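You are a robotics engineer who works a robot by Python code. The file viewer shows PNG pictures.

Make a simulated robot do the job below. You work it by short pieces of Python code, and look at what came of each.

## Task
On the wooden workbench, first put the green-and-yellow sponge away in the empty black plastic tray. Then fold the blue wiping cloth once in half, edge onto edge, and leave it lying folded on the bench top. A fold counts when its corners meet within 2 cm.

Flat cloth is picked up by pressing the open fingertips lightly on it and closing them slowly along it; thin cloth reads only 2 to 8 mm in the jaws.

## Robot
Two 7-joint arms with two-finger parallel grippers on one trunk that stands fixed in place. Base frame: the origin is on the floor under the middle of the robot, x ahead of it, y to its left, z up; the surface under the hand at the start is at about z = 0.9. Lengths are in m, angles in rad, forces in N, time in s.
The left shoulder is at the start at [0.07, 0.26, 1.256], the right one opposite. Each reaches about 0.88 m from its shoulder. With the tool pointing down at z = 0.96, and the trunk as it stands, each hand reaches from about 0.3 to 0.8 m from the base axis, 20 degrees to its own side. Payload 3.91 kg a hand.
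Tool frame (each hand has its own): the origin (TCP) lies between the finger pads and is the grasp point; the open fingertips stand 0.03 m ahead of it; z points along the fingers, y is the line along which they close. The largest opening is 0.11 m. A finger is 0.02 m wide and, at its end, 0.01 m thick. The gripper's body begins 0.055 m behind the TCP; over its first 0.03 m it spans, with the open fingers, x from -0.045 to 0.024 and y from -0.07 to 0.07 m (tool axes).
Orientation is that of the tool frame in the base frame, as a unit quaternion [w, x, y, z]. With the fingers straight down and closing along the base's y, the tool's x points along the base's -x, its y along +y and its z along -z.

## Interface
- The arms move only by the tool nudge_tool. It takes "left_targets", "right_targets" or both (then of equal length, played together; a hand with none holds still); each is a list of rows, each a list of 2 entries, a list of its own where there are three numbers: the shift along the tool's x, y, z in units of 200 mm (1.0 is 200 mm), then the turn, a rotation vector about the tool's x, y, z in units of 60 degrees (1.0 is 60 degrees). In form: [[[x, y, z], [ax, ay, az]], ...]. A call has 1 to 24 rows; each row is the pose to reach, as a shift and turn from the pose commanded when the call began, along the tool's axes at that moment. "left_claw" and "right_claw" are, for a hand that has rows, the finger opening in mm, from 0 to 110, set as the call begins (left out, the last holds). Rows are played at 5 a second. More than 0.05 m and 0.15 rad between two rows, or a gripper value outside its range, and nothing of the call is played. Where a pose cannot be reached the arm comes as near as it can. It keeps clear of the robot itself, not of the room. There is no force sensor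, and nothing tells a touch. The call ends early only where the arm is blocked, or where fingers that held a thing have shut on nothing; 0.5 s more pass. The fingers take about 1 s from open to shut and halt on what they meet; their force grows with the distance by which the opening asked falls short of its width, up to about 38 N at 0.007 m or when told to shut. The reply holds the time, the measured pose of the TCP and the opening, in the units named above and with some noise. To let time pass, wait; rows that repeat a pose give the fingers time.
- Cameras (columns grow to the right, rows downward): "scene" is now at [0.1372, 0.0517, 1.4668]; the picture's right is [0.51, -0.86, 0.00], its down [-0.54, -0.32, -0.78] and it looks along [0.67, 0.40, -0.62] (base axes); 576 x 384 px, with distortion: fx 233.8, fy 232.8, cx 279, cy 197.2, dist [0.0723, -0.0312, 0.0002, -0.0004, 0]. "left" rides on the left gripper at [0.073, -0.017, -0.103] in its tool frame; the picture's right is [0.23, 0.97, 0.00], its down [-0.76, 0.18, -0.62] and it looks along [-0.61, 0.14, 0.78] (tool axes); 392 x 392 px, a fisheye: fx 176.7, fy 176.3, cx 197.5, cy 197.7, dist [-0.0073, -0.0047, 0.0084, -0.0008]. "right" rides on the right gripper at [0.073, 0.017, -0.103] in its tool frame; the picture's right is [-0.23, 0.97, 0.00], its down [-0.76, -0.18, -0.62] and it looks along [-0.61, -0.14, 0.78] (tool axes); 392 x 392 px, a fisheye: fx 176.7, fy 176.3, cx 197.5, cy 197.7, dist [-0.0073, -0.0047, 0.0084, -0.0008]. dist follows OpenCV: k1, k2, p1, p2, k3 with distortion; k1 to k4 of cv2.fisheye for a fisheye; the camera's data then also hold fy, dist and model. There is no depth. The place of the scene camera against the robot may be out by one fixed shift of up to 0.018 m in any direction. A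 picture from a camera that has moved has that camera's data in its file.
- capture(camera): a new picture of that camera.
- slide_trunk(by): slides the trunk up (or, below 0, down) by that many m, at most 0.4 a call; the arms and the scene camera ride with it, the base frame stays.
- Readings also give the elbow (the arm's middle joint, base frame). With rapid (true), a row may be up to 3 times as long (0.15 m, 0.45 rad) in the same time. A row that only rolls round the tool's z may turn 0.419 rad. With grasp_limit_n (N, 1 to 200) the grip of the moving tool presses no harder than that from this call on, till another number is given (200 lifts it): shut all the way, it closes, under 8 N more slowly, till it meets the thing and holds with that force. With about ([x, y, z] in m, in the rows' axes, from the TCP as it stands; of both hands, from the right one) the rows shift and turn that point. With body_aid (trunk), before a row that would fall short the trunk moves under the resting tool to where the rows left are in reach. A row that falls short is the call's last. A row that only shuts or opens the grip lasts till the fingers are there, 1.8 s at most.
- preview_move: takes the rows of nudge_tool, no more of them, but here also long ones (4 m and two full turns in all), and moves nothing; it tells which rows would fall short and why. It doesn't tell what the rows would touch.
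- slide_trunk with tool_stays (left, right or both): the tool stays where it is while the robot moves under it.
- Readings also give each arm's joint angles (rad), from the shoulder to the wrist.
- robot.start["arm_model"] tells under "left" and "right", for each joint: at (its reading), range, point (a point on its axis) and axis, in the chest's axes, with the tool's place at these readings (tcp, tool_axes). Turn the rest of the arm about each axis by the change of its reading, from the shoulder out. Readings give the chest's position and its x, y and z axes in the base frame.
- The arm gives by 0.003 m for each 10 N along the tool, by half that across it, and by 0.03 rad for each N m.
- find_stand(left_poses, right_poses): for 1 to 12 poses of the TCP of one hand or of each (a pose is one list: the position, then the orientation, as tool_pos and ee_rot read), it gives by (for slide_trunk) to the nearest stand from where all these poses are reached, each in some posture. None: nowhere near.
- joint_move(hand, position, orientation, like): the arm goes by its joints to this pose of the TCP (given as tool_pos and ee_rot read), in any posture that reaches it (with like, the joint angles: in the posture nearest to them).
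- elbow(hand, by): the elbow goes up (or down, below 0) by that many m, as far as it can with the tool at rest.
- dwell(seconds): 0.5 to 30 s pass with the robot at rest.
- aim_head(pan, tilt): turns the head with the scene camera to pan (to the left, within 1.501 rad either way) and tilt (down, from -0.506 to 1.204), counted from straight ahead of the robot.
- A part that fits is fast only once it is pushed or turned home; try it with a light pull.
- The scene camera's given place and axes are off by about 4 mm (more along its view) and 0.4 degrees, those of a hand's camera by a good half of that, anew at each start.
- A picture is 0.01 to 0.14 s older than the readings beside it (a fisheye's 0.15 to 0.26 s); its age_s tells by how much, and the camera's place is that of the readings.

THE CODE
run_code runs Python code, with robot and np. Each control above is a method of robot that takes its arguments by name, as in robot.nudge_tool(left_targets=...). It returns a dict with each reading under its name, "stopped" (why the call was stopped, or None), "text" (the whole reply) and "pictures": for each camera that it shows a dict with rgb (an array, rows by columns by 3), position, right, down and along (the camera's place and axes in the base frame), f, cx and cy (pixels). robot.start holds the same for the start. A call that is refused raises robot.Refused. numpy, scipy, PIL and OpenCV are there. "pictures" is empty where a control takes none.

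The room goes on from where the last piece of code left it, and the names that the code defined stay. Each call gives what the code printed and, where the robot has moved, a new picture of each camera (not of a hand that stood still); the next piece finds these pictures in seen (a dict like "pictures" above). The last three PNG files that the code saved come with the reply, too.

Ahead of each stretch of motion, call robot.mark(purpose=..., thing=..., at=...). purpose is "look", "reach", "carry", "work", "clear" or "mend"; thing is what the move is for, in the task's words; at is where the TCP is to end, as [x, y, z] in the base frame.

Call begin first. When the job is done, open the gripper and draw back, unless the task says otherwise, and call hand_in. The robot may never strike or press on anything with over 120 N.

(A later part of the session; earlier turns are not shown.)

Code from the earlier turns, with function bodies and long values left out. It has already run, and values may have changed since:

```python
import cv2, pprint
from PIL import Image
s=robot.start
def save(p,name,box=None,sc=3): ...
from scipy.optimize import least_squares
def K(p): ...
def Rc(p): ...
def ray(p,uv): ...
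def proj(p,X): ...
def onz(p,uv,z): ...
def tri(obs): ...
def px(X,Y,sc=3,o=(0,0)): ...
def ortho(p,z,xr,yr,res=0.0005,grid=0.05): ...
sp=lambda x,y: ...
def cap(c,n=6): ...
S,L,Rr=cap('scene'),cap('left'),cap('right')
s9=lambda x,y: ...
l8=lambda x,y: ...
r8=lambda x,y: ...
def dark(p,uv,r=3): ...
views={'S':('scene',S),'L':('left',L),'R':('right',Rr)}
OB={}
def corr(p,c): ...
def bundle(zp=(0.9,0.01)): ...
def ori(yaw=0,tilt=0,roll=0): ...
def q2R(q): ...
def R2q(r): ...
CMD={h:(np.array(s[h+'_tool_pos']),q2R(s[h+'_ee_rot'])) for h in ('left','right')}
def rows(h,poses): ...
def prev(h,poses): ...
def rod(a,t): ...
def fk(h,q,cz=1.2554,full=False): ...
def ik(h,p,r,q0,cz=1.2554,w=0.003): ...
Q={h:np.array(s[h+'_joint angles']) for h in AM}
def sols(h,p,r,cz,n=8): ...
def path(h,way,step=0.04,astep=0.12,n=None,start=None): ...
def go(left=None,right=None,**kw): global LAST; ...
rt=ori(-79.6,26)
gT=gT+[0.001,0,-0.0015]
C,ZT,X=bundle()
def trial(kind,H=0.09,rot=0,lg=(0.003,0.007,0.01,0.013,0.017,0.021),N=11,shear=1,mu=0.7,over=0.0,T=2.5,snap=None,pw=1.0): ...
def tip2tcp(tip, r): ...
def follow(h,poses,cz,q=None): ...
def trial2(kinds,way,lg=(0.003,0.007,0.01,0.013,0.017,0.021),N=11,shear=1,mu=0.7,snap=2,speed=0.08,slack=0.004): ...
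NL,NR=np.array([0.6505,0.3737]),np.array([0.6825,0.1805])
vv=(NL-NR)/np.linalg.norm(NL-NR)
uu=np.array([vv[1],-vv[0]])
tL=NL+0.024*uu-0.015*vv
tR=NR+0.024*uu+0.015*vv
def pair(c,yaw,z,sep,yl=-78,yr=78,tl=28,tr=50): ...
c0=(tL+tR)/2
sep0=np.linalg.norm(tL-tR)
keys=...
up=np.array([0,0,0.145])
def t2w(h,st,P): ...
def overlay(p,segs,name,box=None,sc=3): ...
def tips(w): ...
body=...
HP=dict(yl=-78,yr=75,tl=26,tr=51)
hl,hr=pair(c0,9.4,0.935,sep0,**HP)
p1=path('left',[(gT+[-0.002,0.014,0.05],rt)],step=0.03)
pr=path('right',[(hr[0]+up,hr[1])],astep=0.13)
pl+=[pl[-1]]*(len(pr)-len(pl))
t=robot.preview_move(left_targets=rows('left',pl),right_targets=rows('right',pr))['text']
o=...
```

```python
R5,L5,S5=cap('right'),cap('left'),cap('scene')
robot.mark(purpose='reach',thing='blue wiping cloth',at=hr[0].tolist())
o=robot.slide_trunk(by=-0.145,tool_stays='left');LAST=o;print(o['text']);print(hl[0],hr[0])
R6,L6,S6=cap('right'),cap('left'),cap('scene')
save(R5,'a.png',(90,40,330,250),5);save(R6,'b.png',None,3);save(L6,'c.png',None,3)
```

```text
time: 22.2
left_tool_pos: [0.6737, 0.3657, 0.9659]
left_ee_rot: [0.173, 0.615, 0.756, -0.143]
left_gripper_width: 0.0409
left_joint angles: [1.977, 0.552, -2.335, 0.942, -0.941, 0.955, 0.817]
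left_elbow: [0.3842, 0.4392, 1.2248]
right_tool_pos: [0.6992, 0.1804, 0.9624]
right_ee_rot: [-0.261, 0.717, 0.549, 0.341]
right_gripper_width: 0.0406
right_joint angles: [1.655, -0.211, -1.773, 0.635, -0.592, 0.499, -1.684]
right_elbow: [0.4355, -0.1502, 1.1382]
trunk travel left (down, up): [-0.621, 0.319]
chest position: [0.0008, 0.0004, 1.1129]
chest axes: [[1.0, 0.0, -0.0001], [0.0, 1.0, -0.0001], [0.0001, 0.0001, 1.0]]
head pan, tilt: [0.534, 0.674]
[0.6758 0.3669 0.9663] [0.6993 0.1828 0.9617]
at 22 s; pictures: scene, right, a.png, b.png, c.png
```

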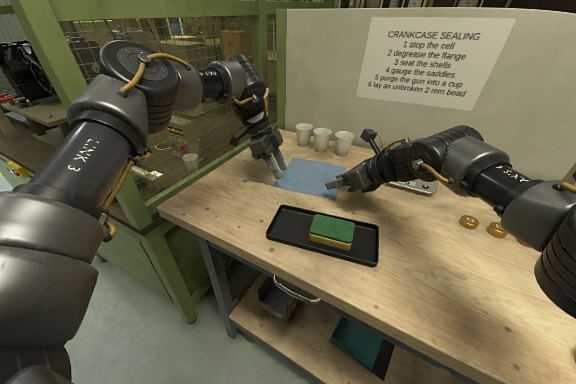

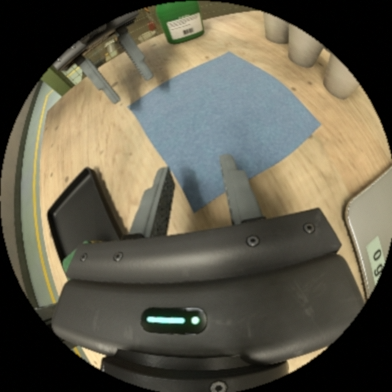

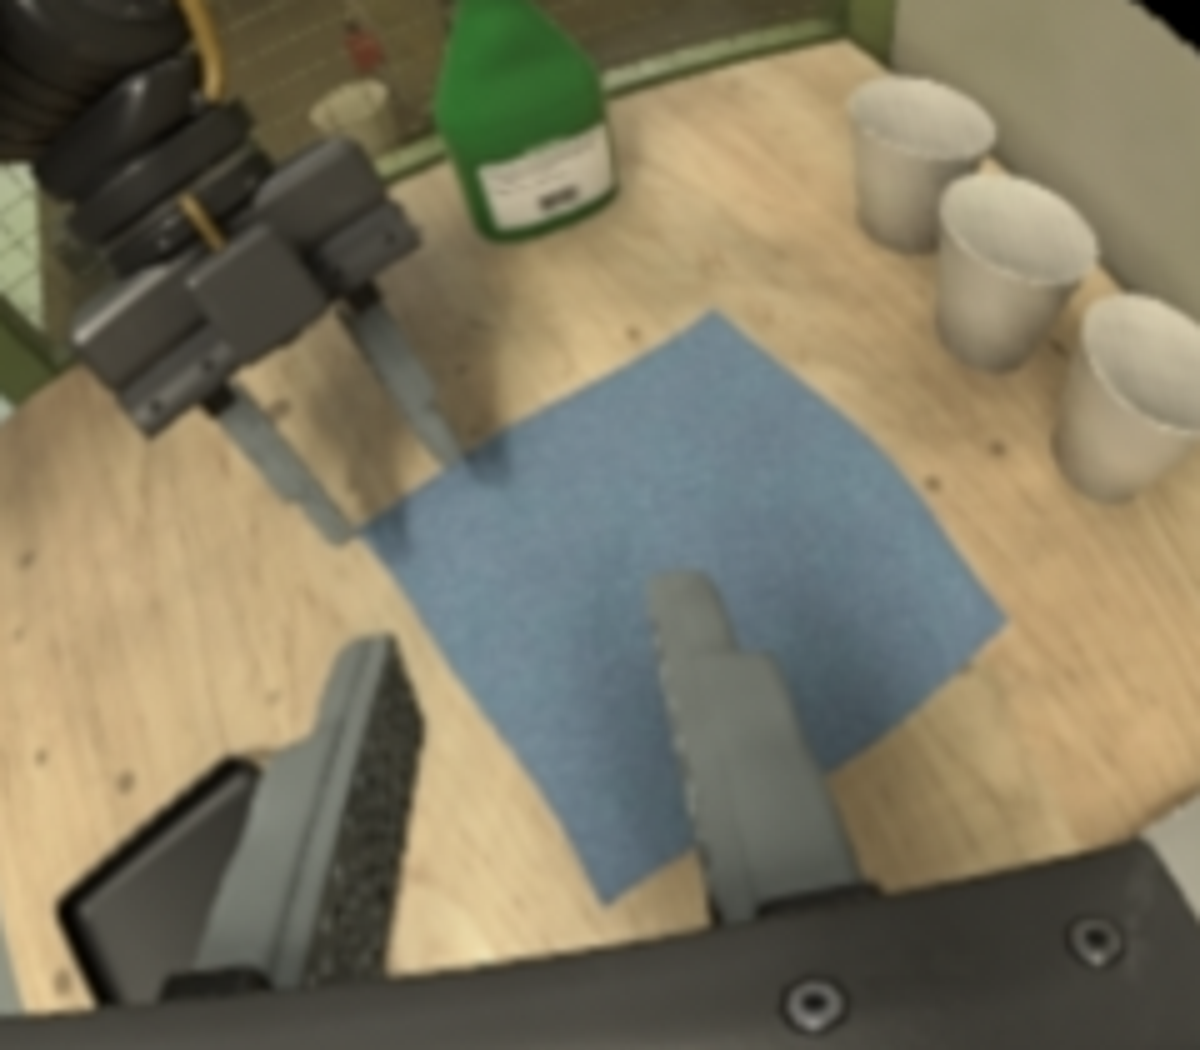

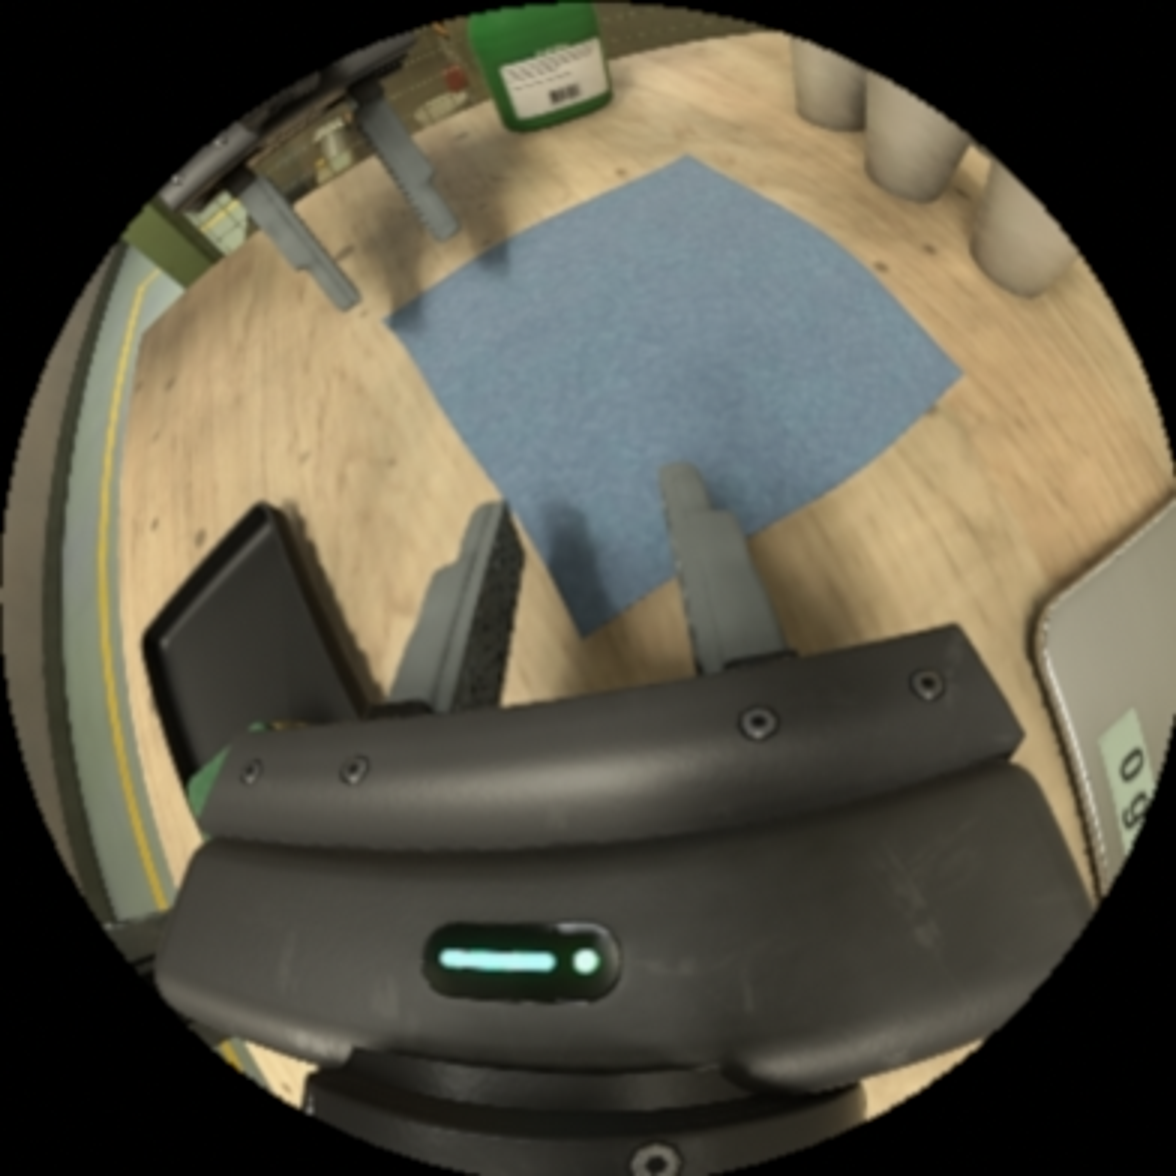

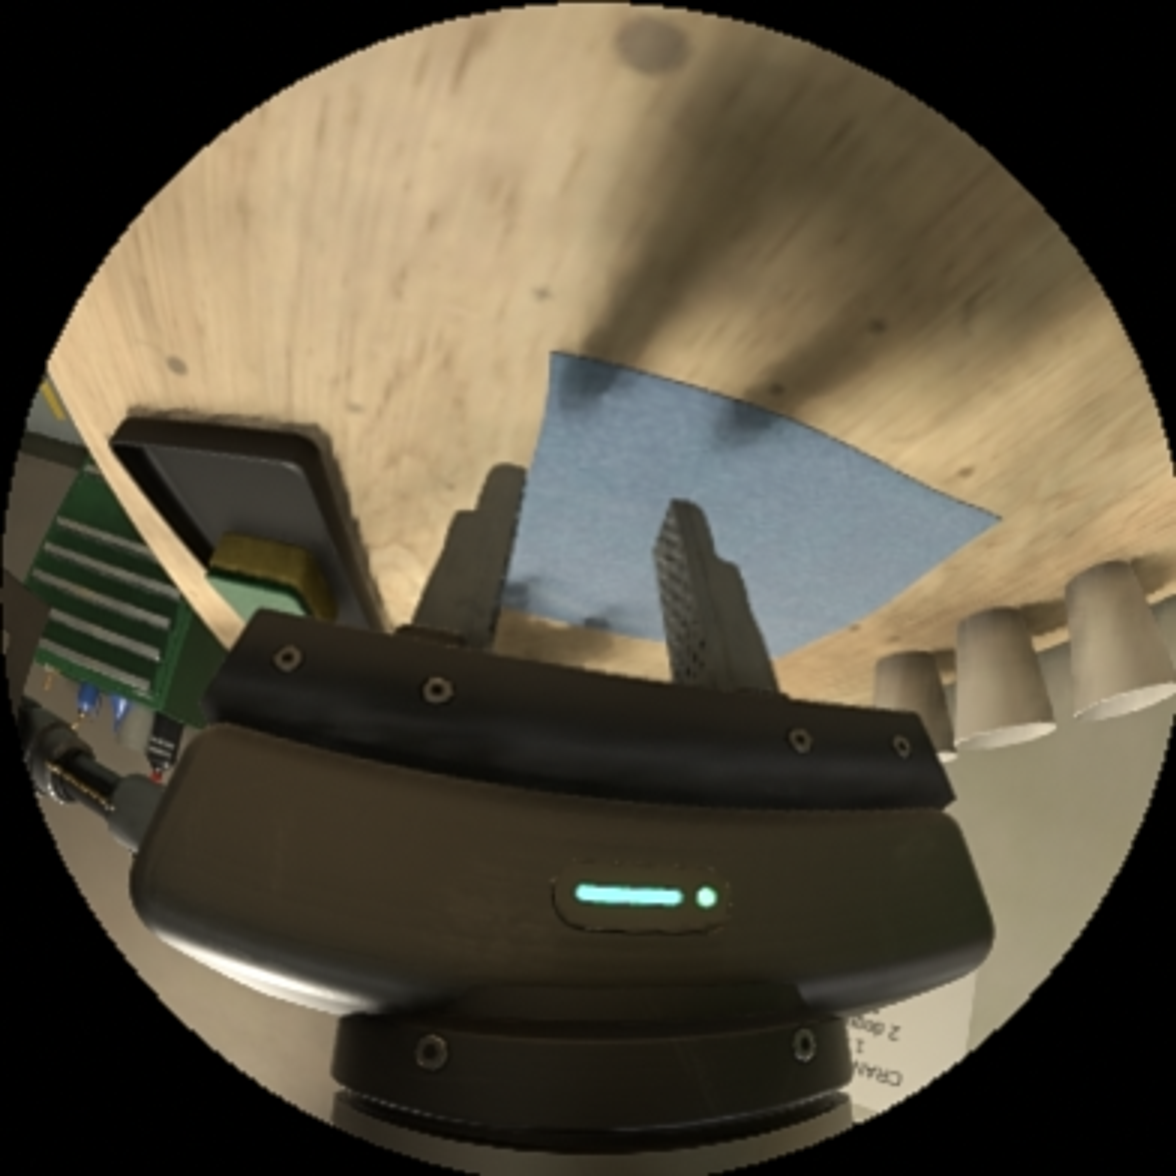

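```python
CMD['right']=hr; 
for h in Q: Q[h]=np.array(LAST[h+'_joint angles'])
views.update(R5=('right',R5),R6=('right',R6),L6=('left',L6),S6=('scene',S6))
r5=lambda x,y:px(x,y,5,(90,40))
for k,a,b,c in (('cNL',(356,530),(383,320),(551,351)),('cNR',(607,907),(583,638),None),('cFR',(1009,622),(964,374),None),('cFL',(714,308),(688,153),(1003,519))):
    OB[k][1]['R5']=r5(*a);OB[k][1]['R6']=px(*b)
    if c: OB[k][1]['L6']=px(*c)
OB['cFL'][1].pop('L2');OB['cFL'][1].pop('L1')
OB['k3'][1]['L6']=px(653,46);OB['k2'][1]['L6']=dark(L6,px(176,365),4);OB['k2'][1]['R6']=dark(R6,px(200,537),3);OB['k2'][1]['R5']=dark(R5,r5(125,781),4)
OB['k4'][1]['R6']=dark(R6,px(155,525),3);OB['k4'][1]['R5']=dark(R5,r5(41,757),3)
OB['k7']=(True,{'R5':dark(R5,r5(633,333),3),'R6':dark(R6,px(621,173),3),'L6':dark(L6,px(965,471),3),'S':dark(S,s9(182,167),2)})
OB['k8']=(True,{'R5':dark(R5,r5(997,448),3),'R6':dark(R6,px(929,249),3),'S':dark(S,s9(552,120),2)})
OB['k9']=(True,{'R5':dark(R5,r5(272,696),3),'R6':dark(R6,px(302,456),3),'L6':dark(L6,px(354,408),3)})
def bundle2():
    names=list(OB); cams=['scene','left','right'];vn=list(views);nv=6*len(vn)
    X0=[tri([(views[n][1],u) for n,u in OB[k][1].items()])[0] for k in names]
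    def un(v):
        C={c:v[6*i:6*i+6] for i,c in enumerate(cams)};D=v[19:19+nv].reshape(-1,6)
        return C,v[18],D,v[19+nv:].reshape(-1,3),{n:corr(views[n][1],C[views[n][0]]+d) for n,d in zip(vn,D)}
    def res(v):
        C,z,D,X,V=un(v);r=[]
        for k,x in zip(names,X):
            for n,u in OB[k][1].items(): r+=list((proj(V[n],x)-u)/(0.35 if OB[k][0] else 0.7))
            if OB[k][0]: r.append((x[2]-z)/0.0001)
        r+=list(C['scene']/np.array([.011,.011,.012,.006,.006,.006]))
        for c in cams[1:]: r+=list(C[c]/np.array([.0015,.0015,.0025,.004,.004,.004]))
        r+=list((D/np.array([.0007]*3+[.003]*3)).ravel());r.append((z-0.9)/0.01); return np.array(r)
    o=least_squares(res,np.r_[np.zeros(18),0.9,np.zeros(nv),np.ravel(X0)],x_scale=0.01,max_nfev=12)
    C,z,D,X,V=un(o.x);print('cost',o.cost,len(o.fun)-len(o.x),'z',z,np.sqrt(np.linalg.inv(o.jac.T@o.jac)[18,18]));print(C)
    return C,z,dict(zip(names,X)),V
C,ZT,X,V=bundle2()
for k in ('cNL','cNR','cFR','cFL'): print(k,X[k])
gl,gr=pair(c0,9.4,0.901,sep0,**HP)
a=overlay(V['L6'],[gl[0]+gl[1].apply(P) for P in tips(.0409)]+[t2w('left',LAST,P) for P in tips(.0409)],None,(130,80,290,220),5)
b=overlay(V['R6'],[gr[0]+gr[1].apply(P) for P in tips(.0406)]+[t2w(h,LAST,P) for P in tips(.0409) for h in Q],None,(100,60,280,230),5)
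Image.fromarray(a).save('a.png');Image.fromarray(b).save('b.png')
Image.fromarray(np.hstack([ortho(V[n],ZT+0.001,(0.62,0.92),(0.15,0.43),0.0005) for n in ('R5','R6','L6')])).save('c.png')
```

```text
cost 55.05988316331427 122 z 0.900225952506029 0.001211639204722637
{'scene': array([ 0.0064, -0.012 ,  0.0127,  0.0017,  0.0017,  0.0053]), 'left': array([ 0.0002,  0.0001, -0.0042, -0.0036, -0.0007, -0.0016]), 'right': array([ 0.0009, -0.0004,  0.0048,  0.0004, -0.0028,  0.0004])}
cNL [0.6507 0.3736 0.9019]
cNR [0.6839 0.1808 0.8992]
cFR [0.8783 0.212  0.9006]
cFL [0.8465 0.4065 0.9022]
at 22 s; pictures: a.png, b.png, c.png
```

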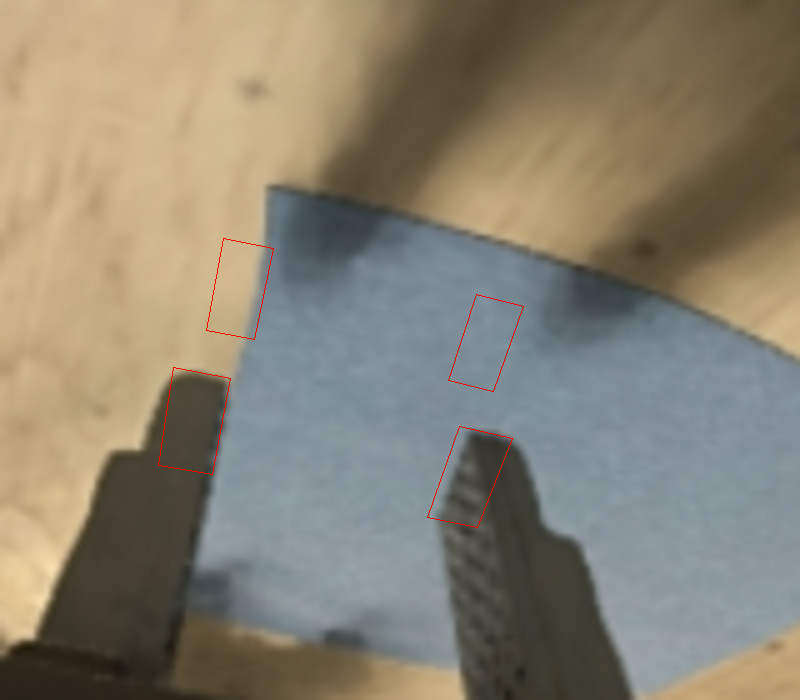

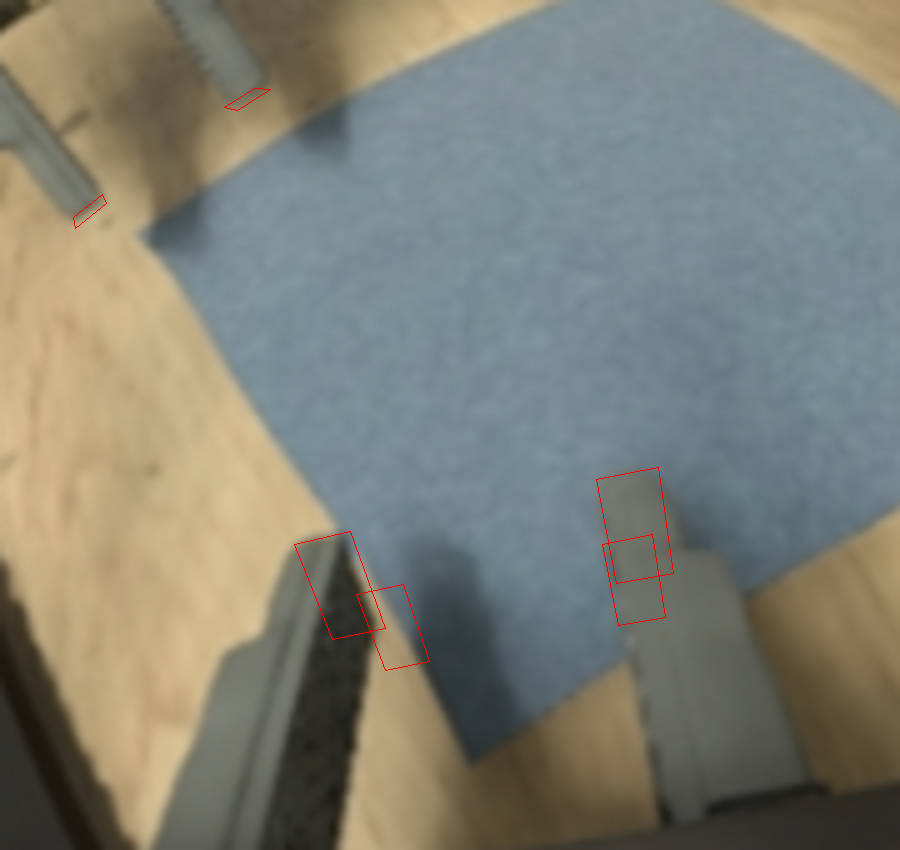

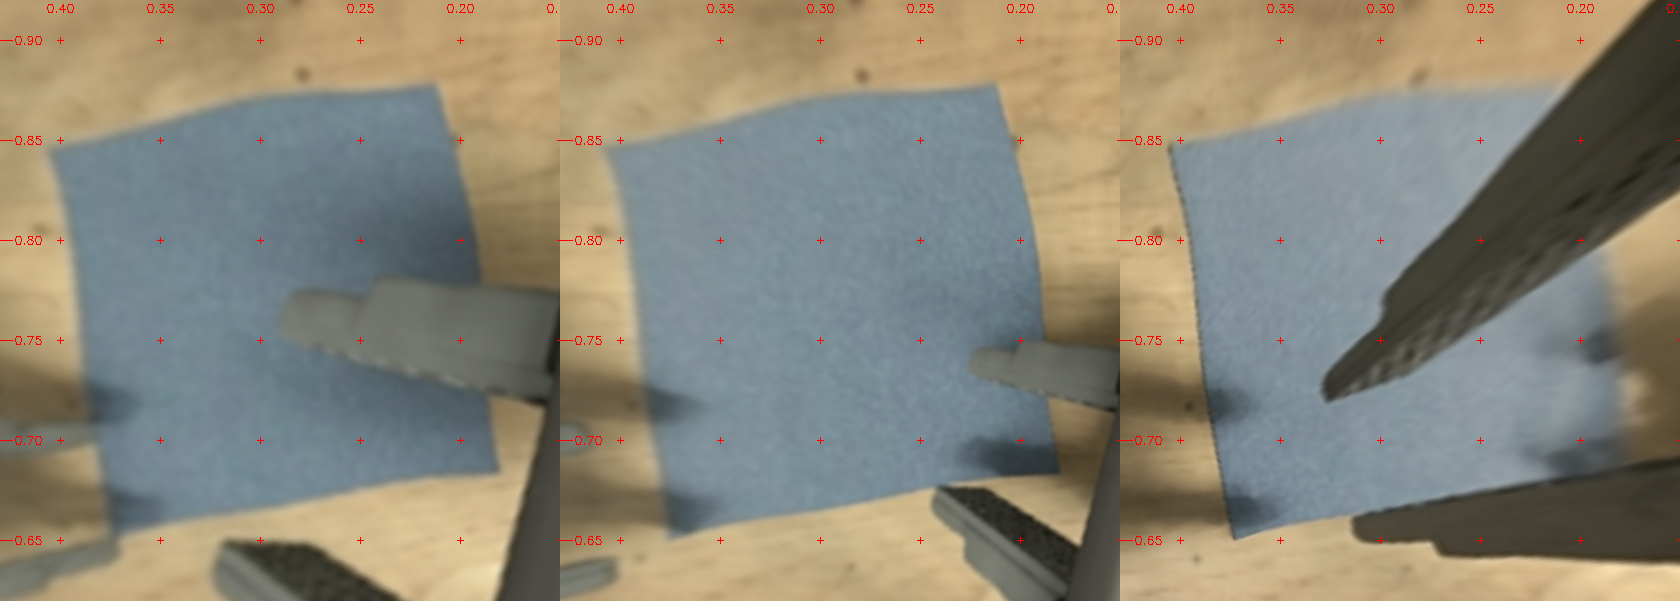

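```python
tL=tL+0.005*uu+[0,0.001];tR=tR+0.004*uu+0.003*vv
rl,rr=hl[1],hr[1]
gl=(tip2tcp(np.r_[tL,0.9005],rl),rl);gr=(tip2tcp(np.r_[tR,0.900],rr),rr)
def both(wl,wr,n=None,step=0.03,**kw):
    if n is None: n=max(len(path('left',wl,step)),len(path('right',wr,step)))
    pl,pr=path('left',wl,step,n=n),path('right',wr,step,n=n)
    t=robot.preview_move(left_targets=rows('left',pl),right_targets=rows('right',pr))['text']
    if 'every row' not in t: print(t);return
    return go(pl,pr,**kw)
robot.mark(purpose='reach',thing='blue wiping cloth',at=gl[0].tolist())
o=both([gl],[gr],n=6)
def look(n=4):
    global cL,cR,cS
    cL,cR,cS=[corr(cap(c,n),C[c]) for c in ('left','right','scene')]
look();save(cL,'a.png',(120,110,280,230),7);save(cR,'b.png',(100,60,280,230),6)
```

```text
left pos [0.6793 0.3686 0.933 ] err [-0.0014 -0.0001  0.0012] rot [ 0.0009 -0.0019 -0.004 ] w 0.0401 q [ 1.897  0.553 -2.279  0.899 -0.955  0.913  0.77 ]
right pos [0.7025 0.1837 0.9277] err [-0.0003 -0.0027  0.001 ] rot [ 0.0009  0.0007 -0.0034] w 0.0406 q [ 1.595 -0.243 -1.81   0.567 -0.548  0.515 -1.707]
t 24.1 stopped None chest [-0.0007, 0.0001, 1.111]
at 24 s; pictures: scene, right, left, a.png, b.png
```

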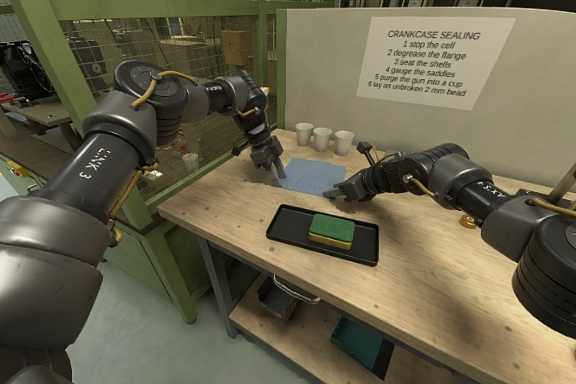

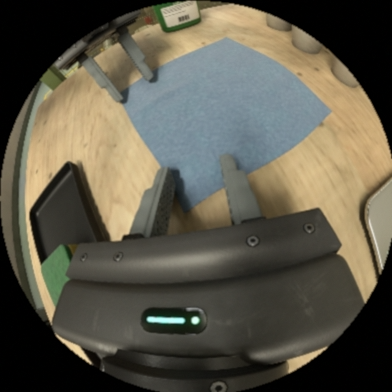

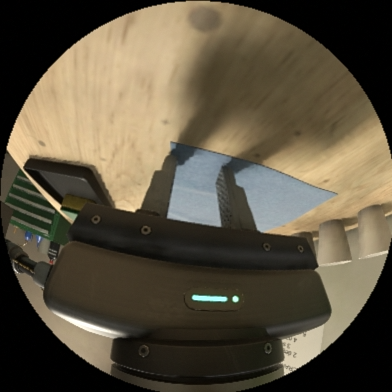

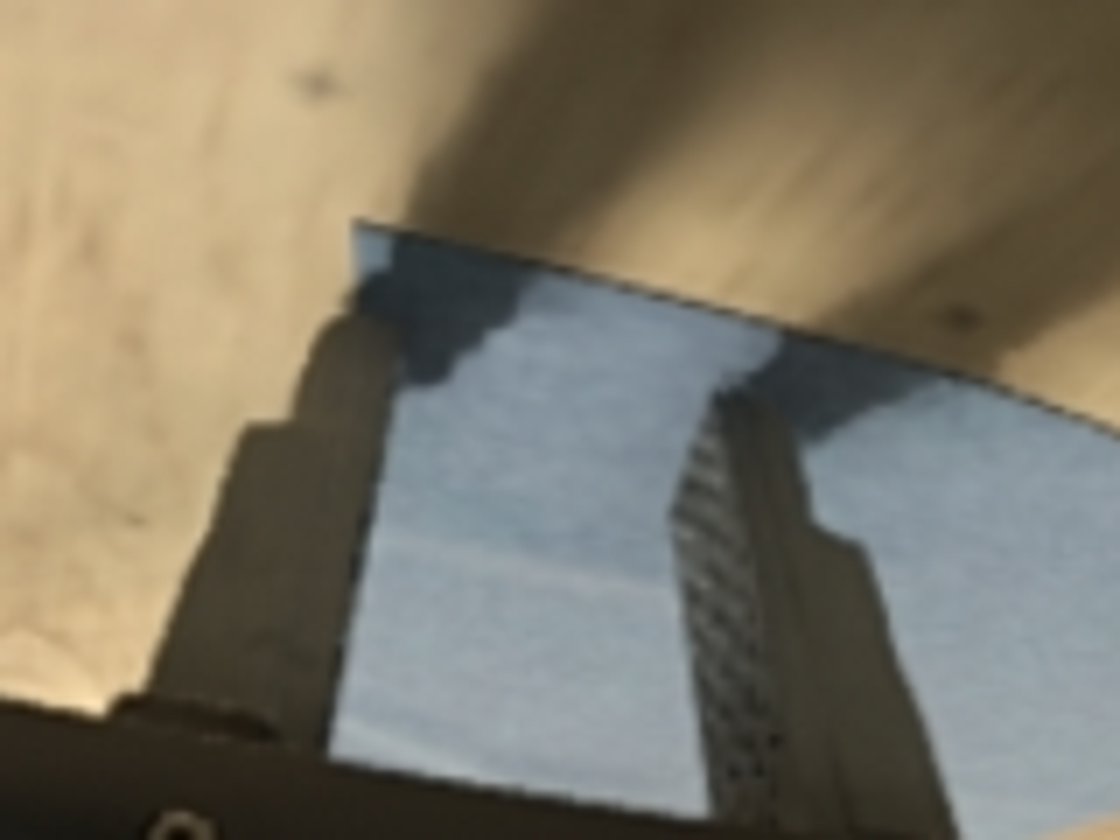

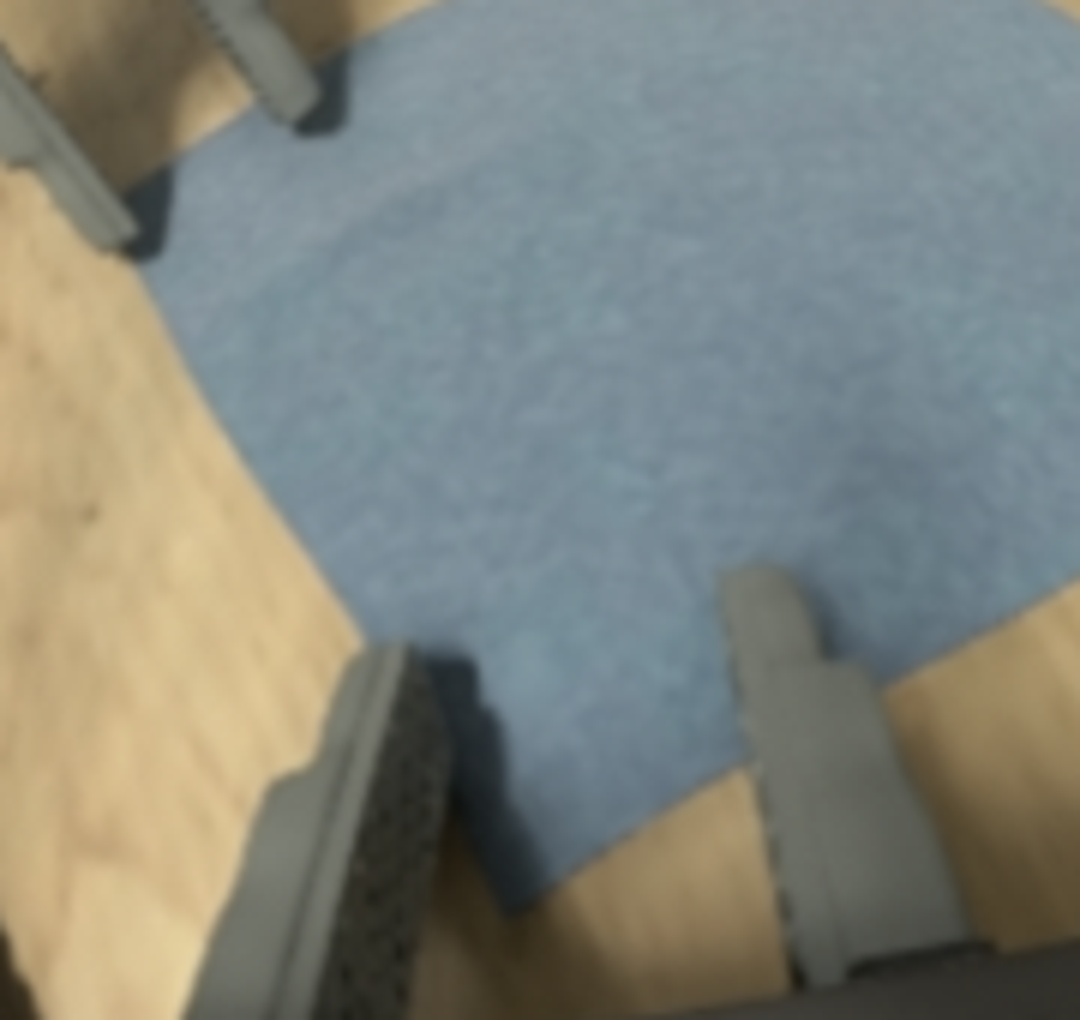

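```python
def sh(h,d): return (CMD[h][0]+np.array(d,float),CMD[h][1])
U3,V3=np.r_[uu,0],np.r_[vv,0]
robot.mark(purpose='reach',thing='blue wiping cloth',at=(gl[0]+[0,0,-0.0015]).tolist())
o=go([sh('left',[0,0,-0.0015])],[sh('right',[0,0,-0.0015])])
for w in (32,24):
    o=go([sh('left',-0.0005*V3)],[sh('right',0.0015*V3)],left_claw=w,right_claw=w,grasp_limit_n=20)
look();save(cL,'a.png',(120,110,280,230),7);save(cR,'b.png',(100,60,280,230),6)
```

```text
left pos [0.6791 0.3685 0.9329] err [-0.0016 -0.0002  0.0026] rot [-0.0009 -0.0004 -0.0028] w 0.0401 q [ 1.895  0.555 -2.278  0.899 -0.955  0.911  0.77 ]
right pos [0.7025 0.1836 0.9276] err [-0.0003 -0.0028  0.0024] rot [ 0.0036 -0.0029 -0.0034] w 0.0406 q [ 1.595 -0.243 -1.81   0.567 -0.545  0.513 -1.707]
t 24.5 stopped None chest [-0.001, -0.0001, 1.1111]
left pos [0.6787 0.3673 0.9332] err [-0.0021 -0.0009  0.0029] rot [-0.0034 -0.0034 -0.0023] w 0.0311 q [ 1.895  0.557 -2.272  0.904 -0.953  0.906  0.771]
right pos [0.7006 0.1844 0.928 ] err [-0.0019 -0.0035  0.0028] rot [ 0.0076 -0.0065 -0.0001] w 0.031 q [ 1.592 -0.243 -1.808  0.567 -0.539  0.51  -1.709]
t 25.4 stopped None chest [-0.0012, -0.0003, 1.111]
left pos [0.679  0.3673 0.9331] err [-0.0019 -0.0004  0.0028] rot [-0.0003 -0.0034 -0.0037] w 0.0232 q [ 1.895  0.555 -2.274  0.902 -0.955  0.906  0.771]
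right pos [0.7017 0.1881 0.9289] err [-0.0006 -0.0013  0.0037] rot [-0.002  -0.0072 -0.0025] w 0.0231 q [ 1.595 -0.251 -1.815  0.559 -0.545  0.513 -1.707]
t 26.1 stopped None chest [-0.0012, -0.0002, 1.111]
at 26 s; pictures: scene, right, left, a.png, b.png
```

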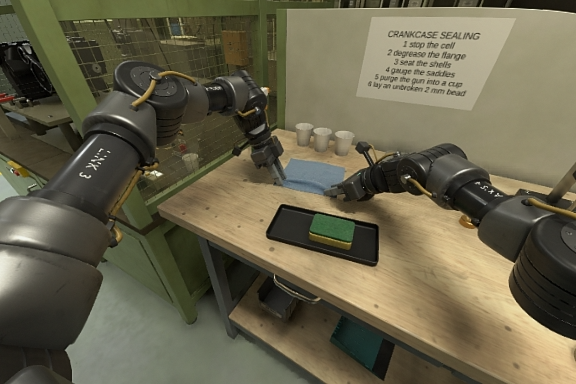

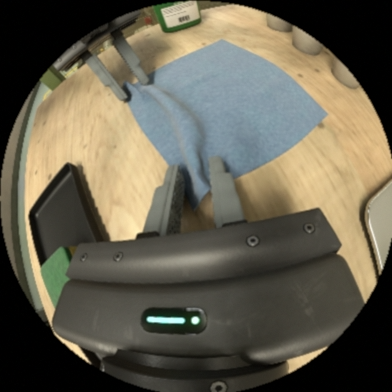

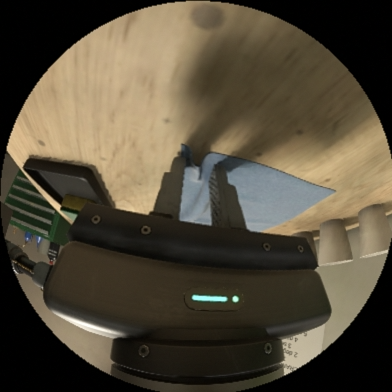

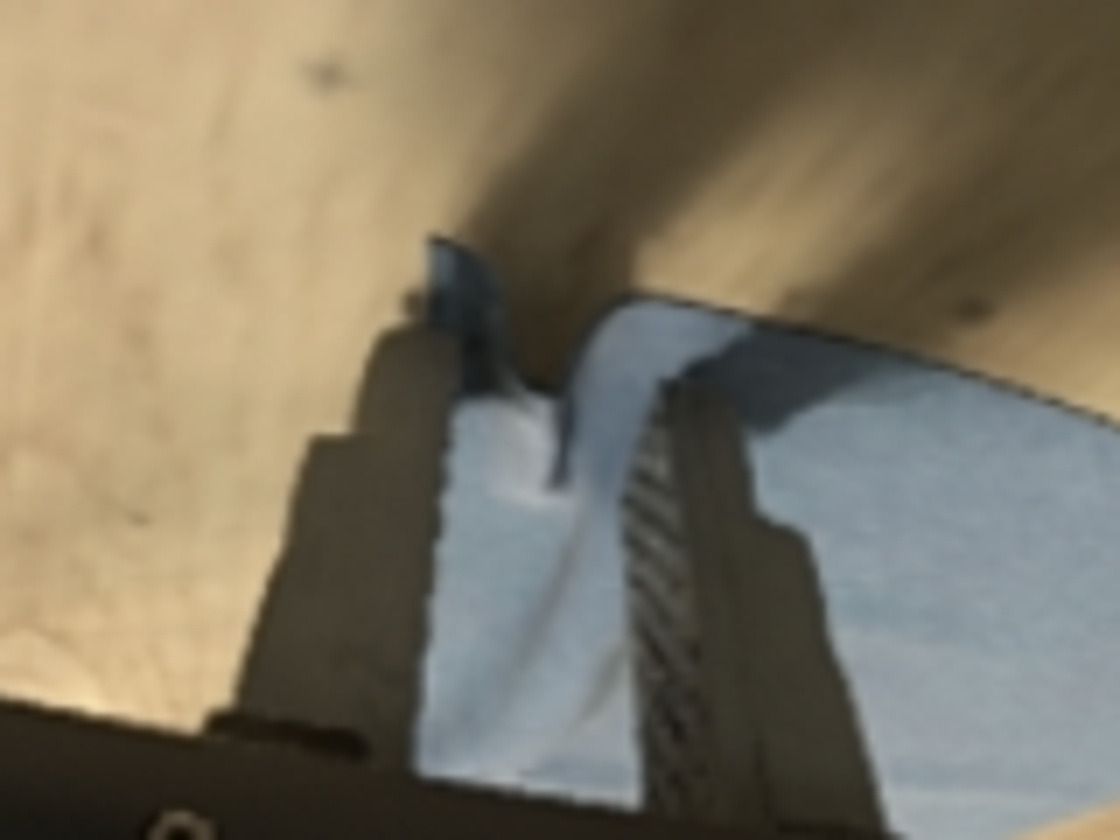

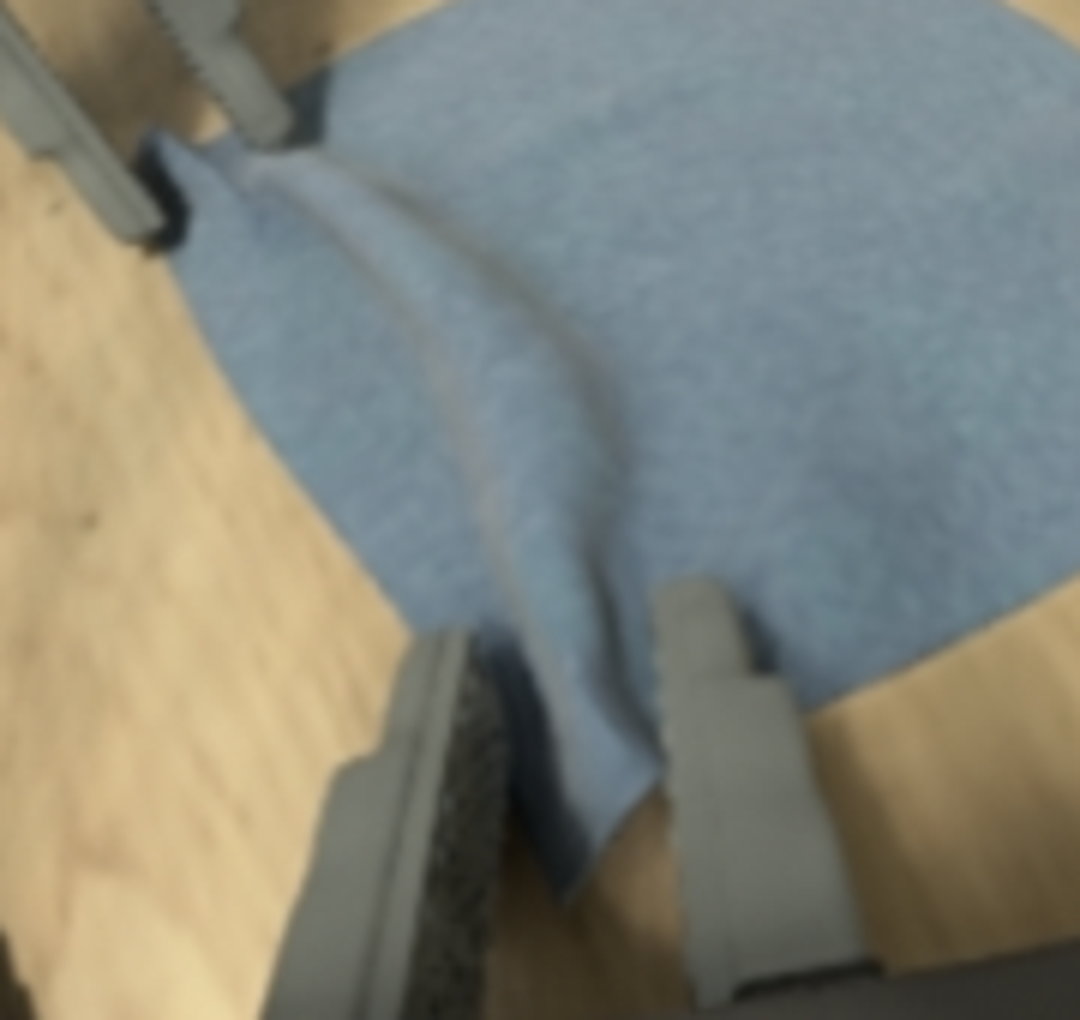

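```python
for w in (15,0):
    o=go([sh('left',-0.0005*V3)],[sh('right',0.001*V3)],left_claw=w,right_claw=w,grasp_limit_n=20)
look();save(cL,'a.png',(120,110,280,230),7);save(cR,'b.png',(80,20,350,230),5)
```

```text
left pos [0.6791 0.3674 0.9331] err [-0.0018  0.0002  0.0028] rot [-0.003  -0.0068 -0.0044] w 0.0137 q [ 1.894  0.555 -2.272  0.901 -0.953  0.906  0.771]
right pos [0.7014 0.1879 0.9288] err [-0.0007 -0.0024  0.0036] rot [ 0.0039 -0.0106 -0.0038] w 0.0143 q [ 1.592 -0.253 -1.813  0.557 -0.539  0.51  -1.707]
t 26.7 stopped None chest [-0.0006, -0.0014, 1.1112]
left pos [0.6788 0.3659 0.9326] err [-0.0022 -0.0008  0.0023] rot [-0.0034 -0.0034 -0.0023] w 0.0025 q [ 1.894  0.552 -2.272  0.897 -0.955  0.909  0.771]
right pos [0.7007 0.1899 0.9277] err [-0.0013 -0.0014  0.0025] rot [ 0.0061 -0.0032 -0.0032] w 0.0024 q [ 1.592 -0.26  -1.815  0.543 -0.541  0.522 -1.703]
t 27.4 stopped None chest [-0.0008, -0.0012, 1.1112]
at 27 s; pictures: scene, right, left, a.png, b.png
```

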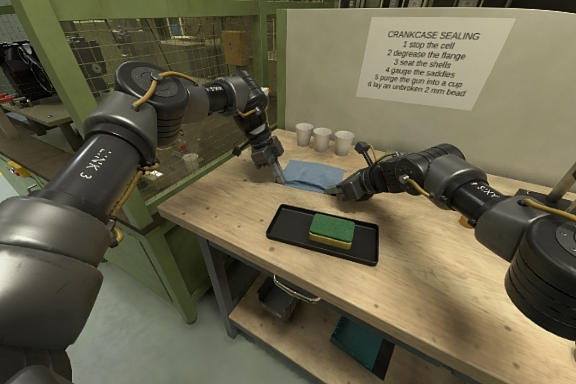

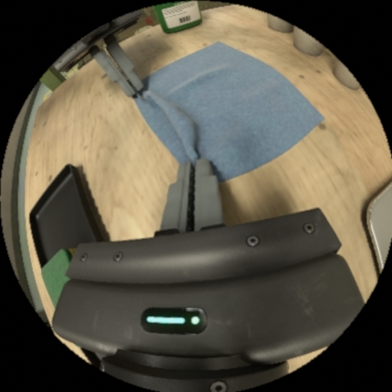

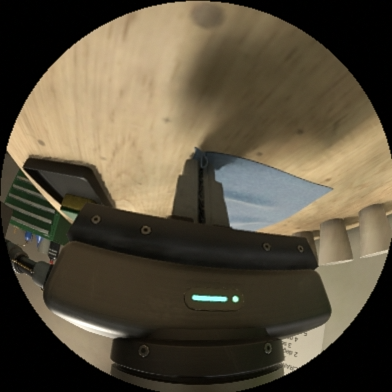

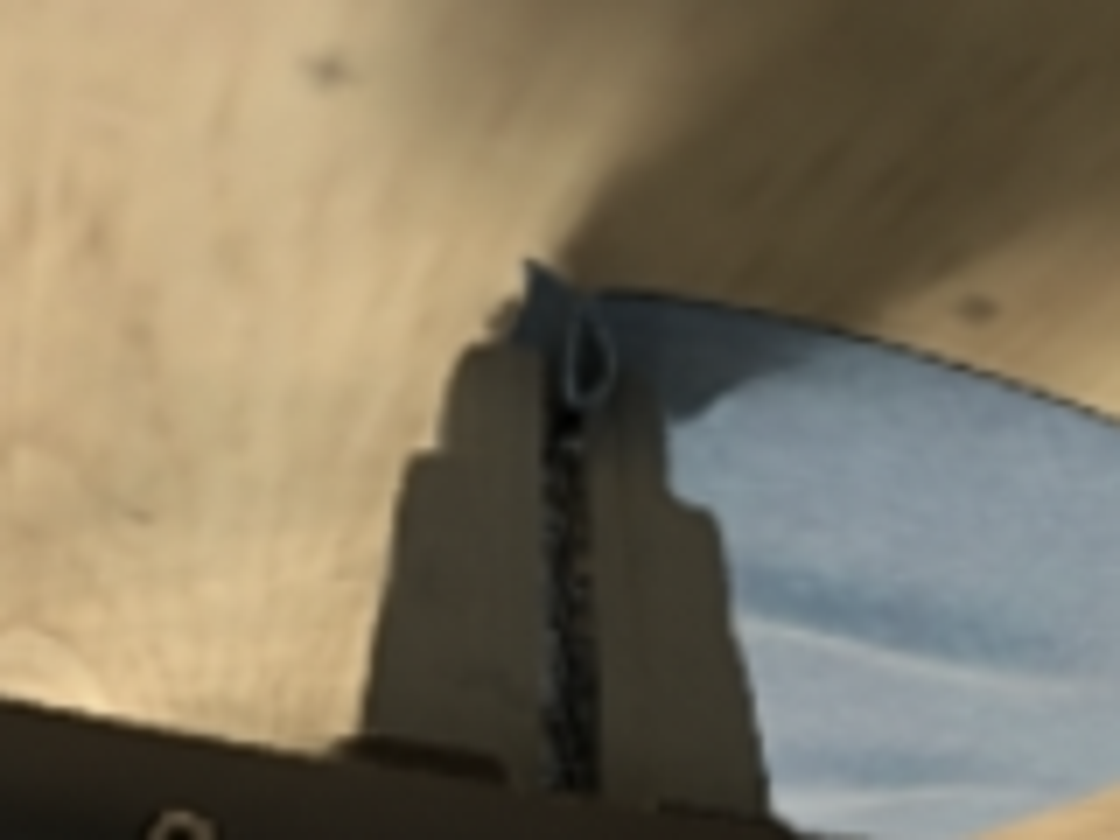

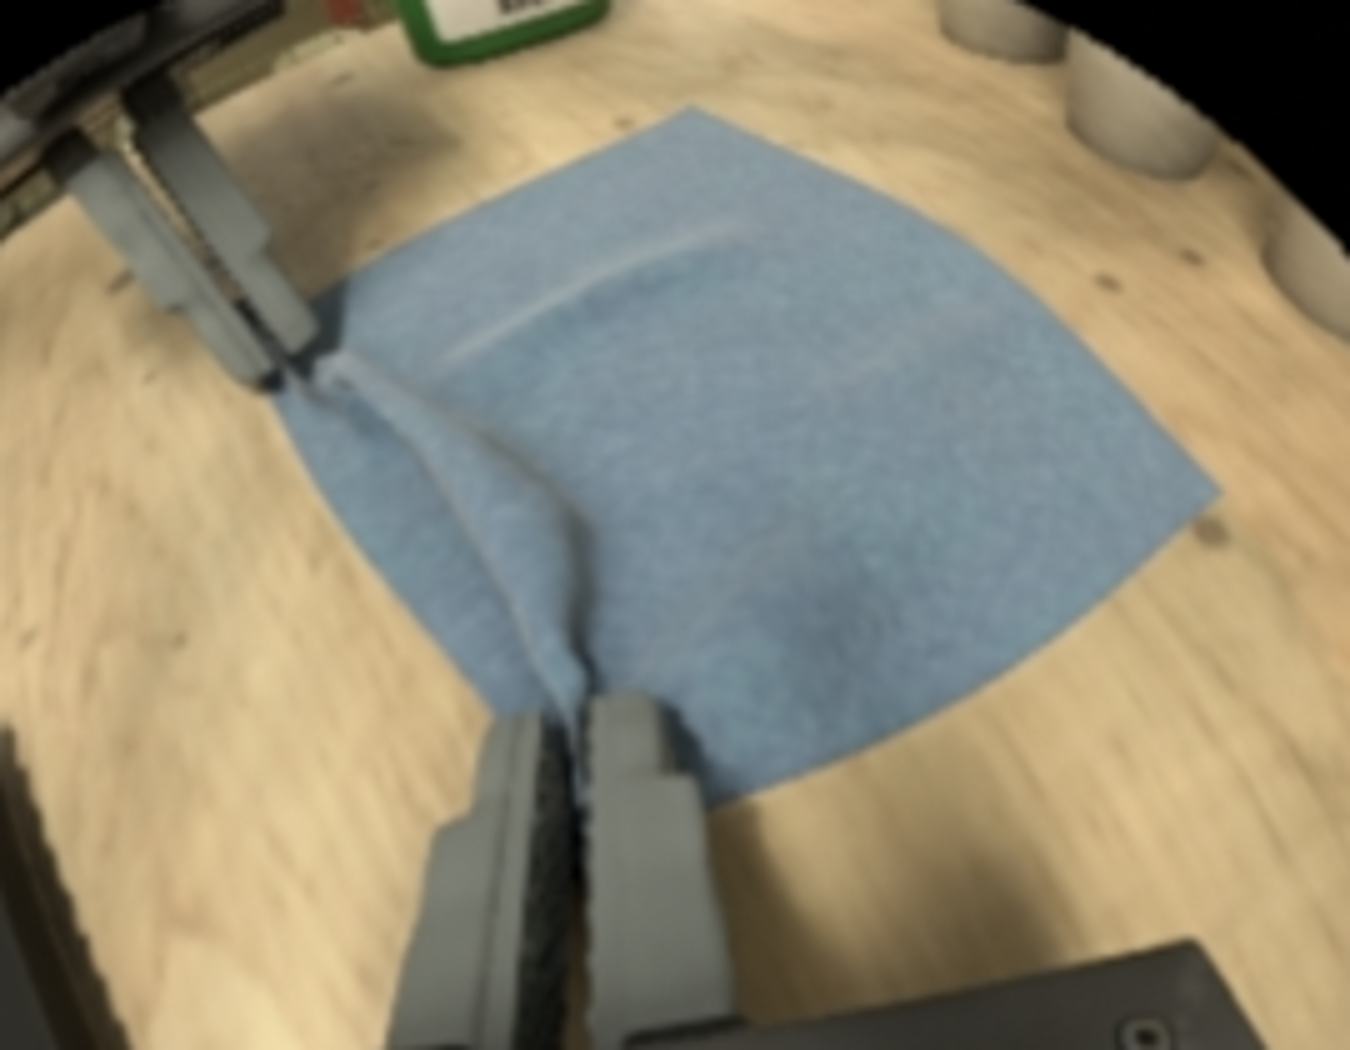

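```python
def tipof(h,P=None):
    p,r=P or CMD[h]; return p+(np.zeros(3)-tip2tcp(np.zeros(3),r))
a,b=tipof('left'),tipof('right');cc=(a+b)/2;sep=np.linalg.norm((a-b)[:2]);yw0=np.degrees(np.arctan2(-(a-b)[0],(a-b)[1]));print(a,b,cc,sep,yw0)
def W(x,y,z,yaw,ds=0,**k):
    h=dict(HP);h.update(k);return pair(np.array([x,y]),yaw,z,sep+ds,**h)
def mv(ws,**k): return both([w[0] for w in ws],[w[1] for w in ws],**k)
ws=[W(0.695,0.275,0.95,yw0),W(0.685,0.235,1.04,7),W(0.66,0.16,1.08,4,yl=-75)]
test=ws+[W(0.765,0.167,0.965,4,yl=-72),W(0.68,0.16,0.904,4,yl=-75)]
print(robot.preview_move(left_targets=rows('left',[w[0] for w in test]),right_targets=rows('right',[w[1] for w in test]))['text'])
robot.mark(purpose='work',thing='blue wiping cloth',at=ws[-1][0][0].tolist())
o=mv(ws,step=0.018)
look();save(cL,'a.png',None,3);save(cR,'b.png',None,3);save(cS,'c.png',(240,70,420,230),6)
```

```text
[0.6819 0.3627 0.899 ] [0.7064 0.2078 0.8985] [0.6941 0.2852 0.8988] 0.15682304755300597 8.97954562349135
left hand would fall short: row 4 (row 4: joint 3 at its end (1 is at the shoulder); short by 0.005 m and 0.0 rad; another posture of the arm reaches the last pose; with body_aid the robot looks for a place from which the rows are in reach)
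left pos [0.6522 0.2412 1.112 ] err [-0.0016 -0.0011  0.0007] rot [-0.0003  0.0028  0.0018] w 0.0023 q [ 2.187  0.384 -2.161  0.99  -1.21   0.986  0.904]
right pos [0.6587 0.0642 1.1078] err [-0.0008 -0.0016  0.0011] rot [-0.0036 -0.0015  0.0005] w 0.0024 q [ 1.89   0.202 -1.58   1.251 -0.794  0.319 -1.468]
t 31.2 stopped None chest [0.0002, -0.0005, 1.1093]
at 31 s; pictures: scene, right, left, a.png, b.png, c.png
```

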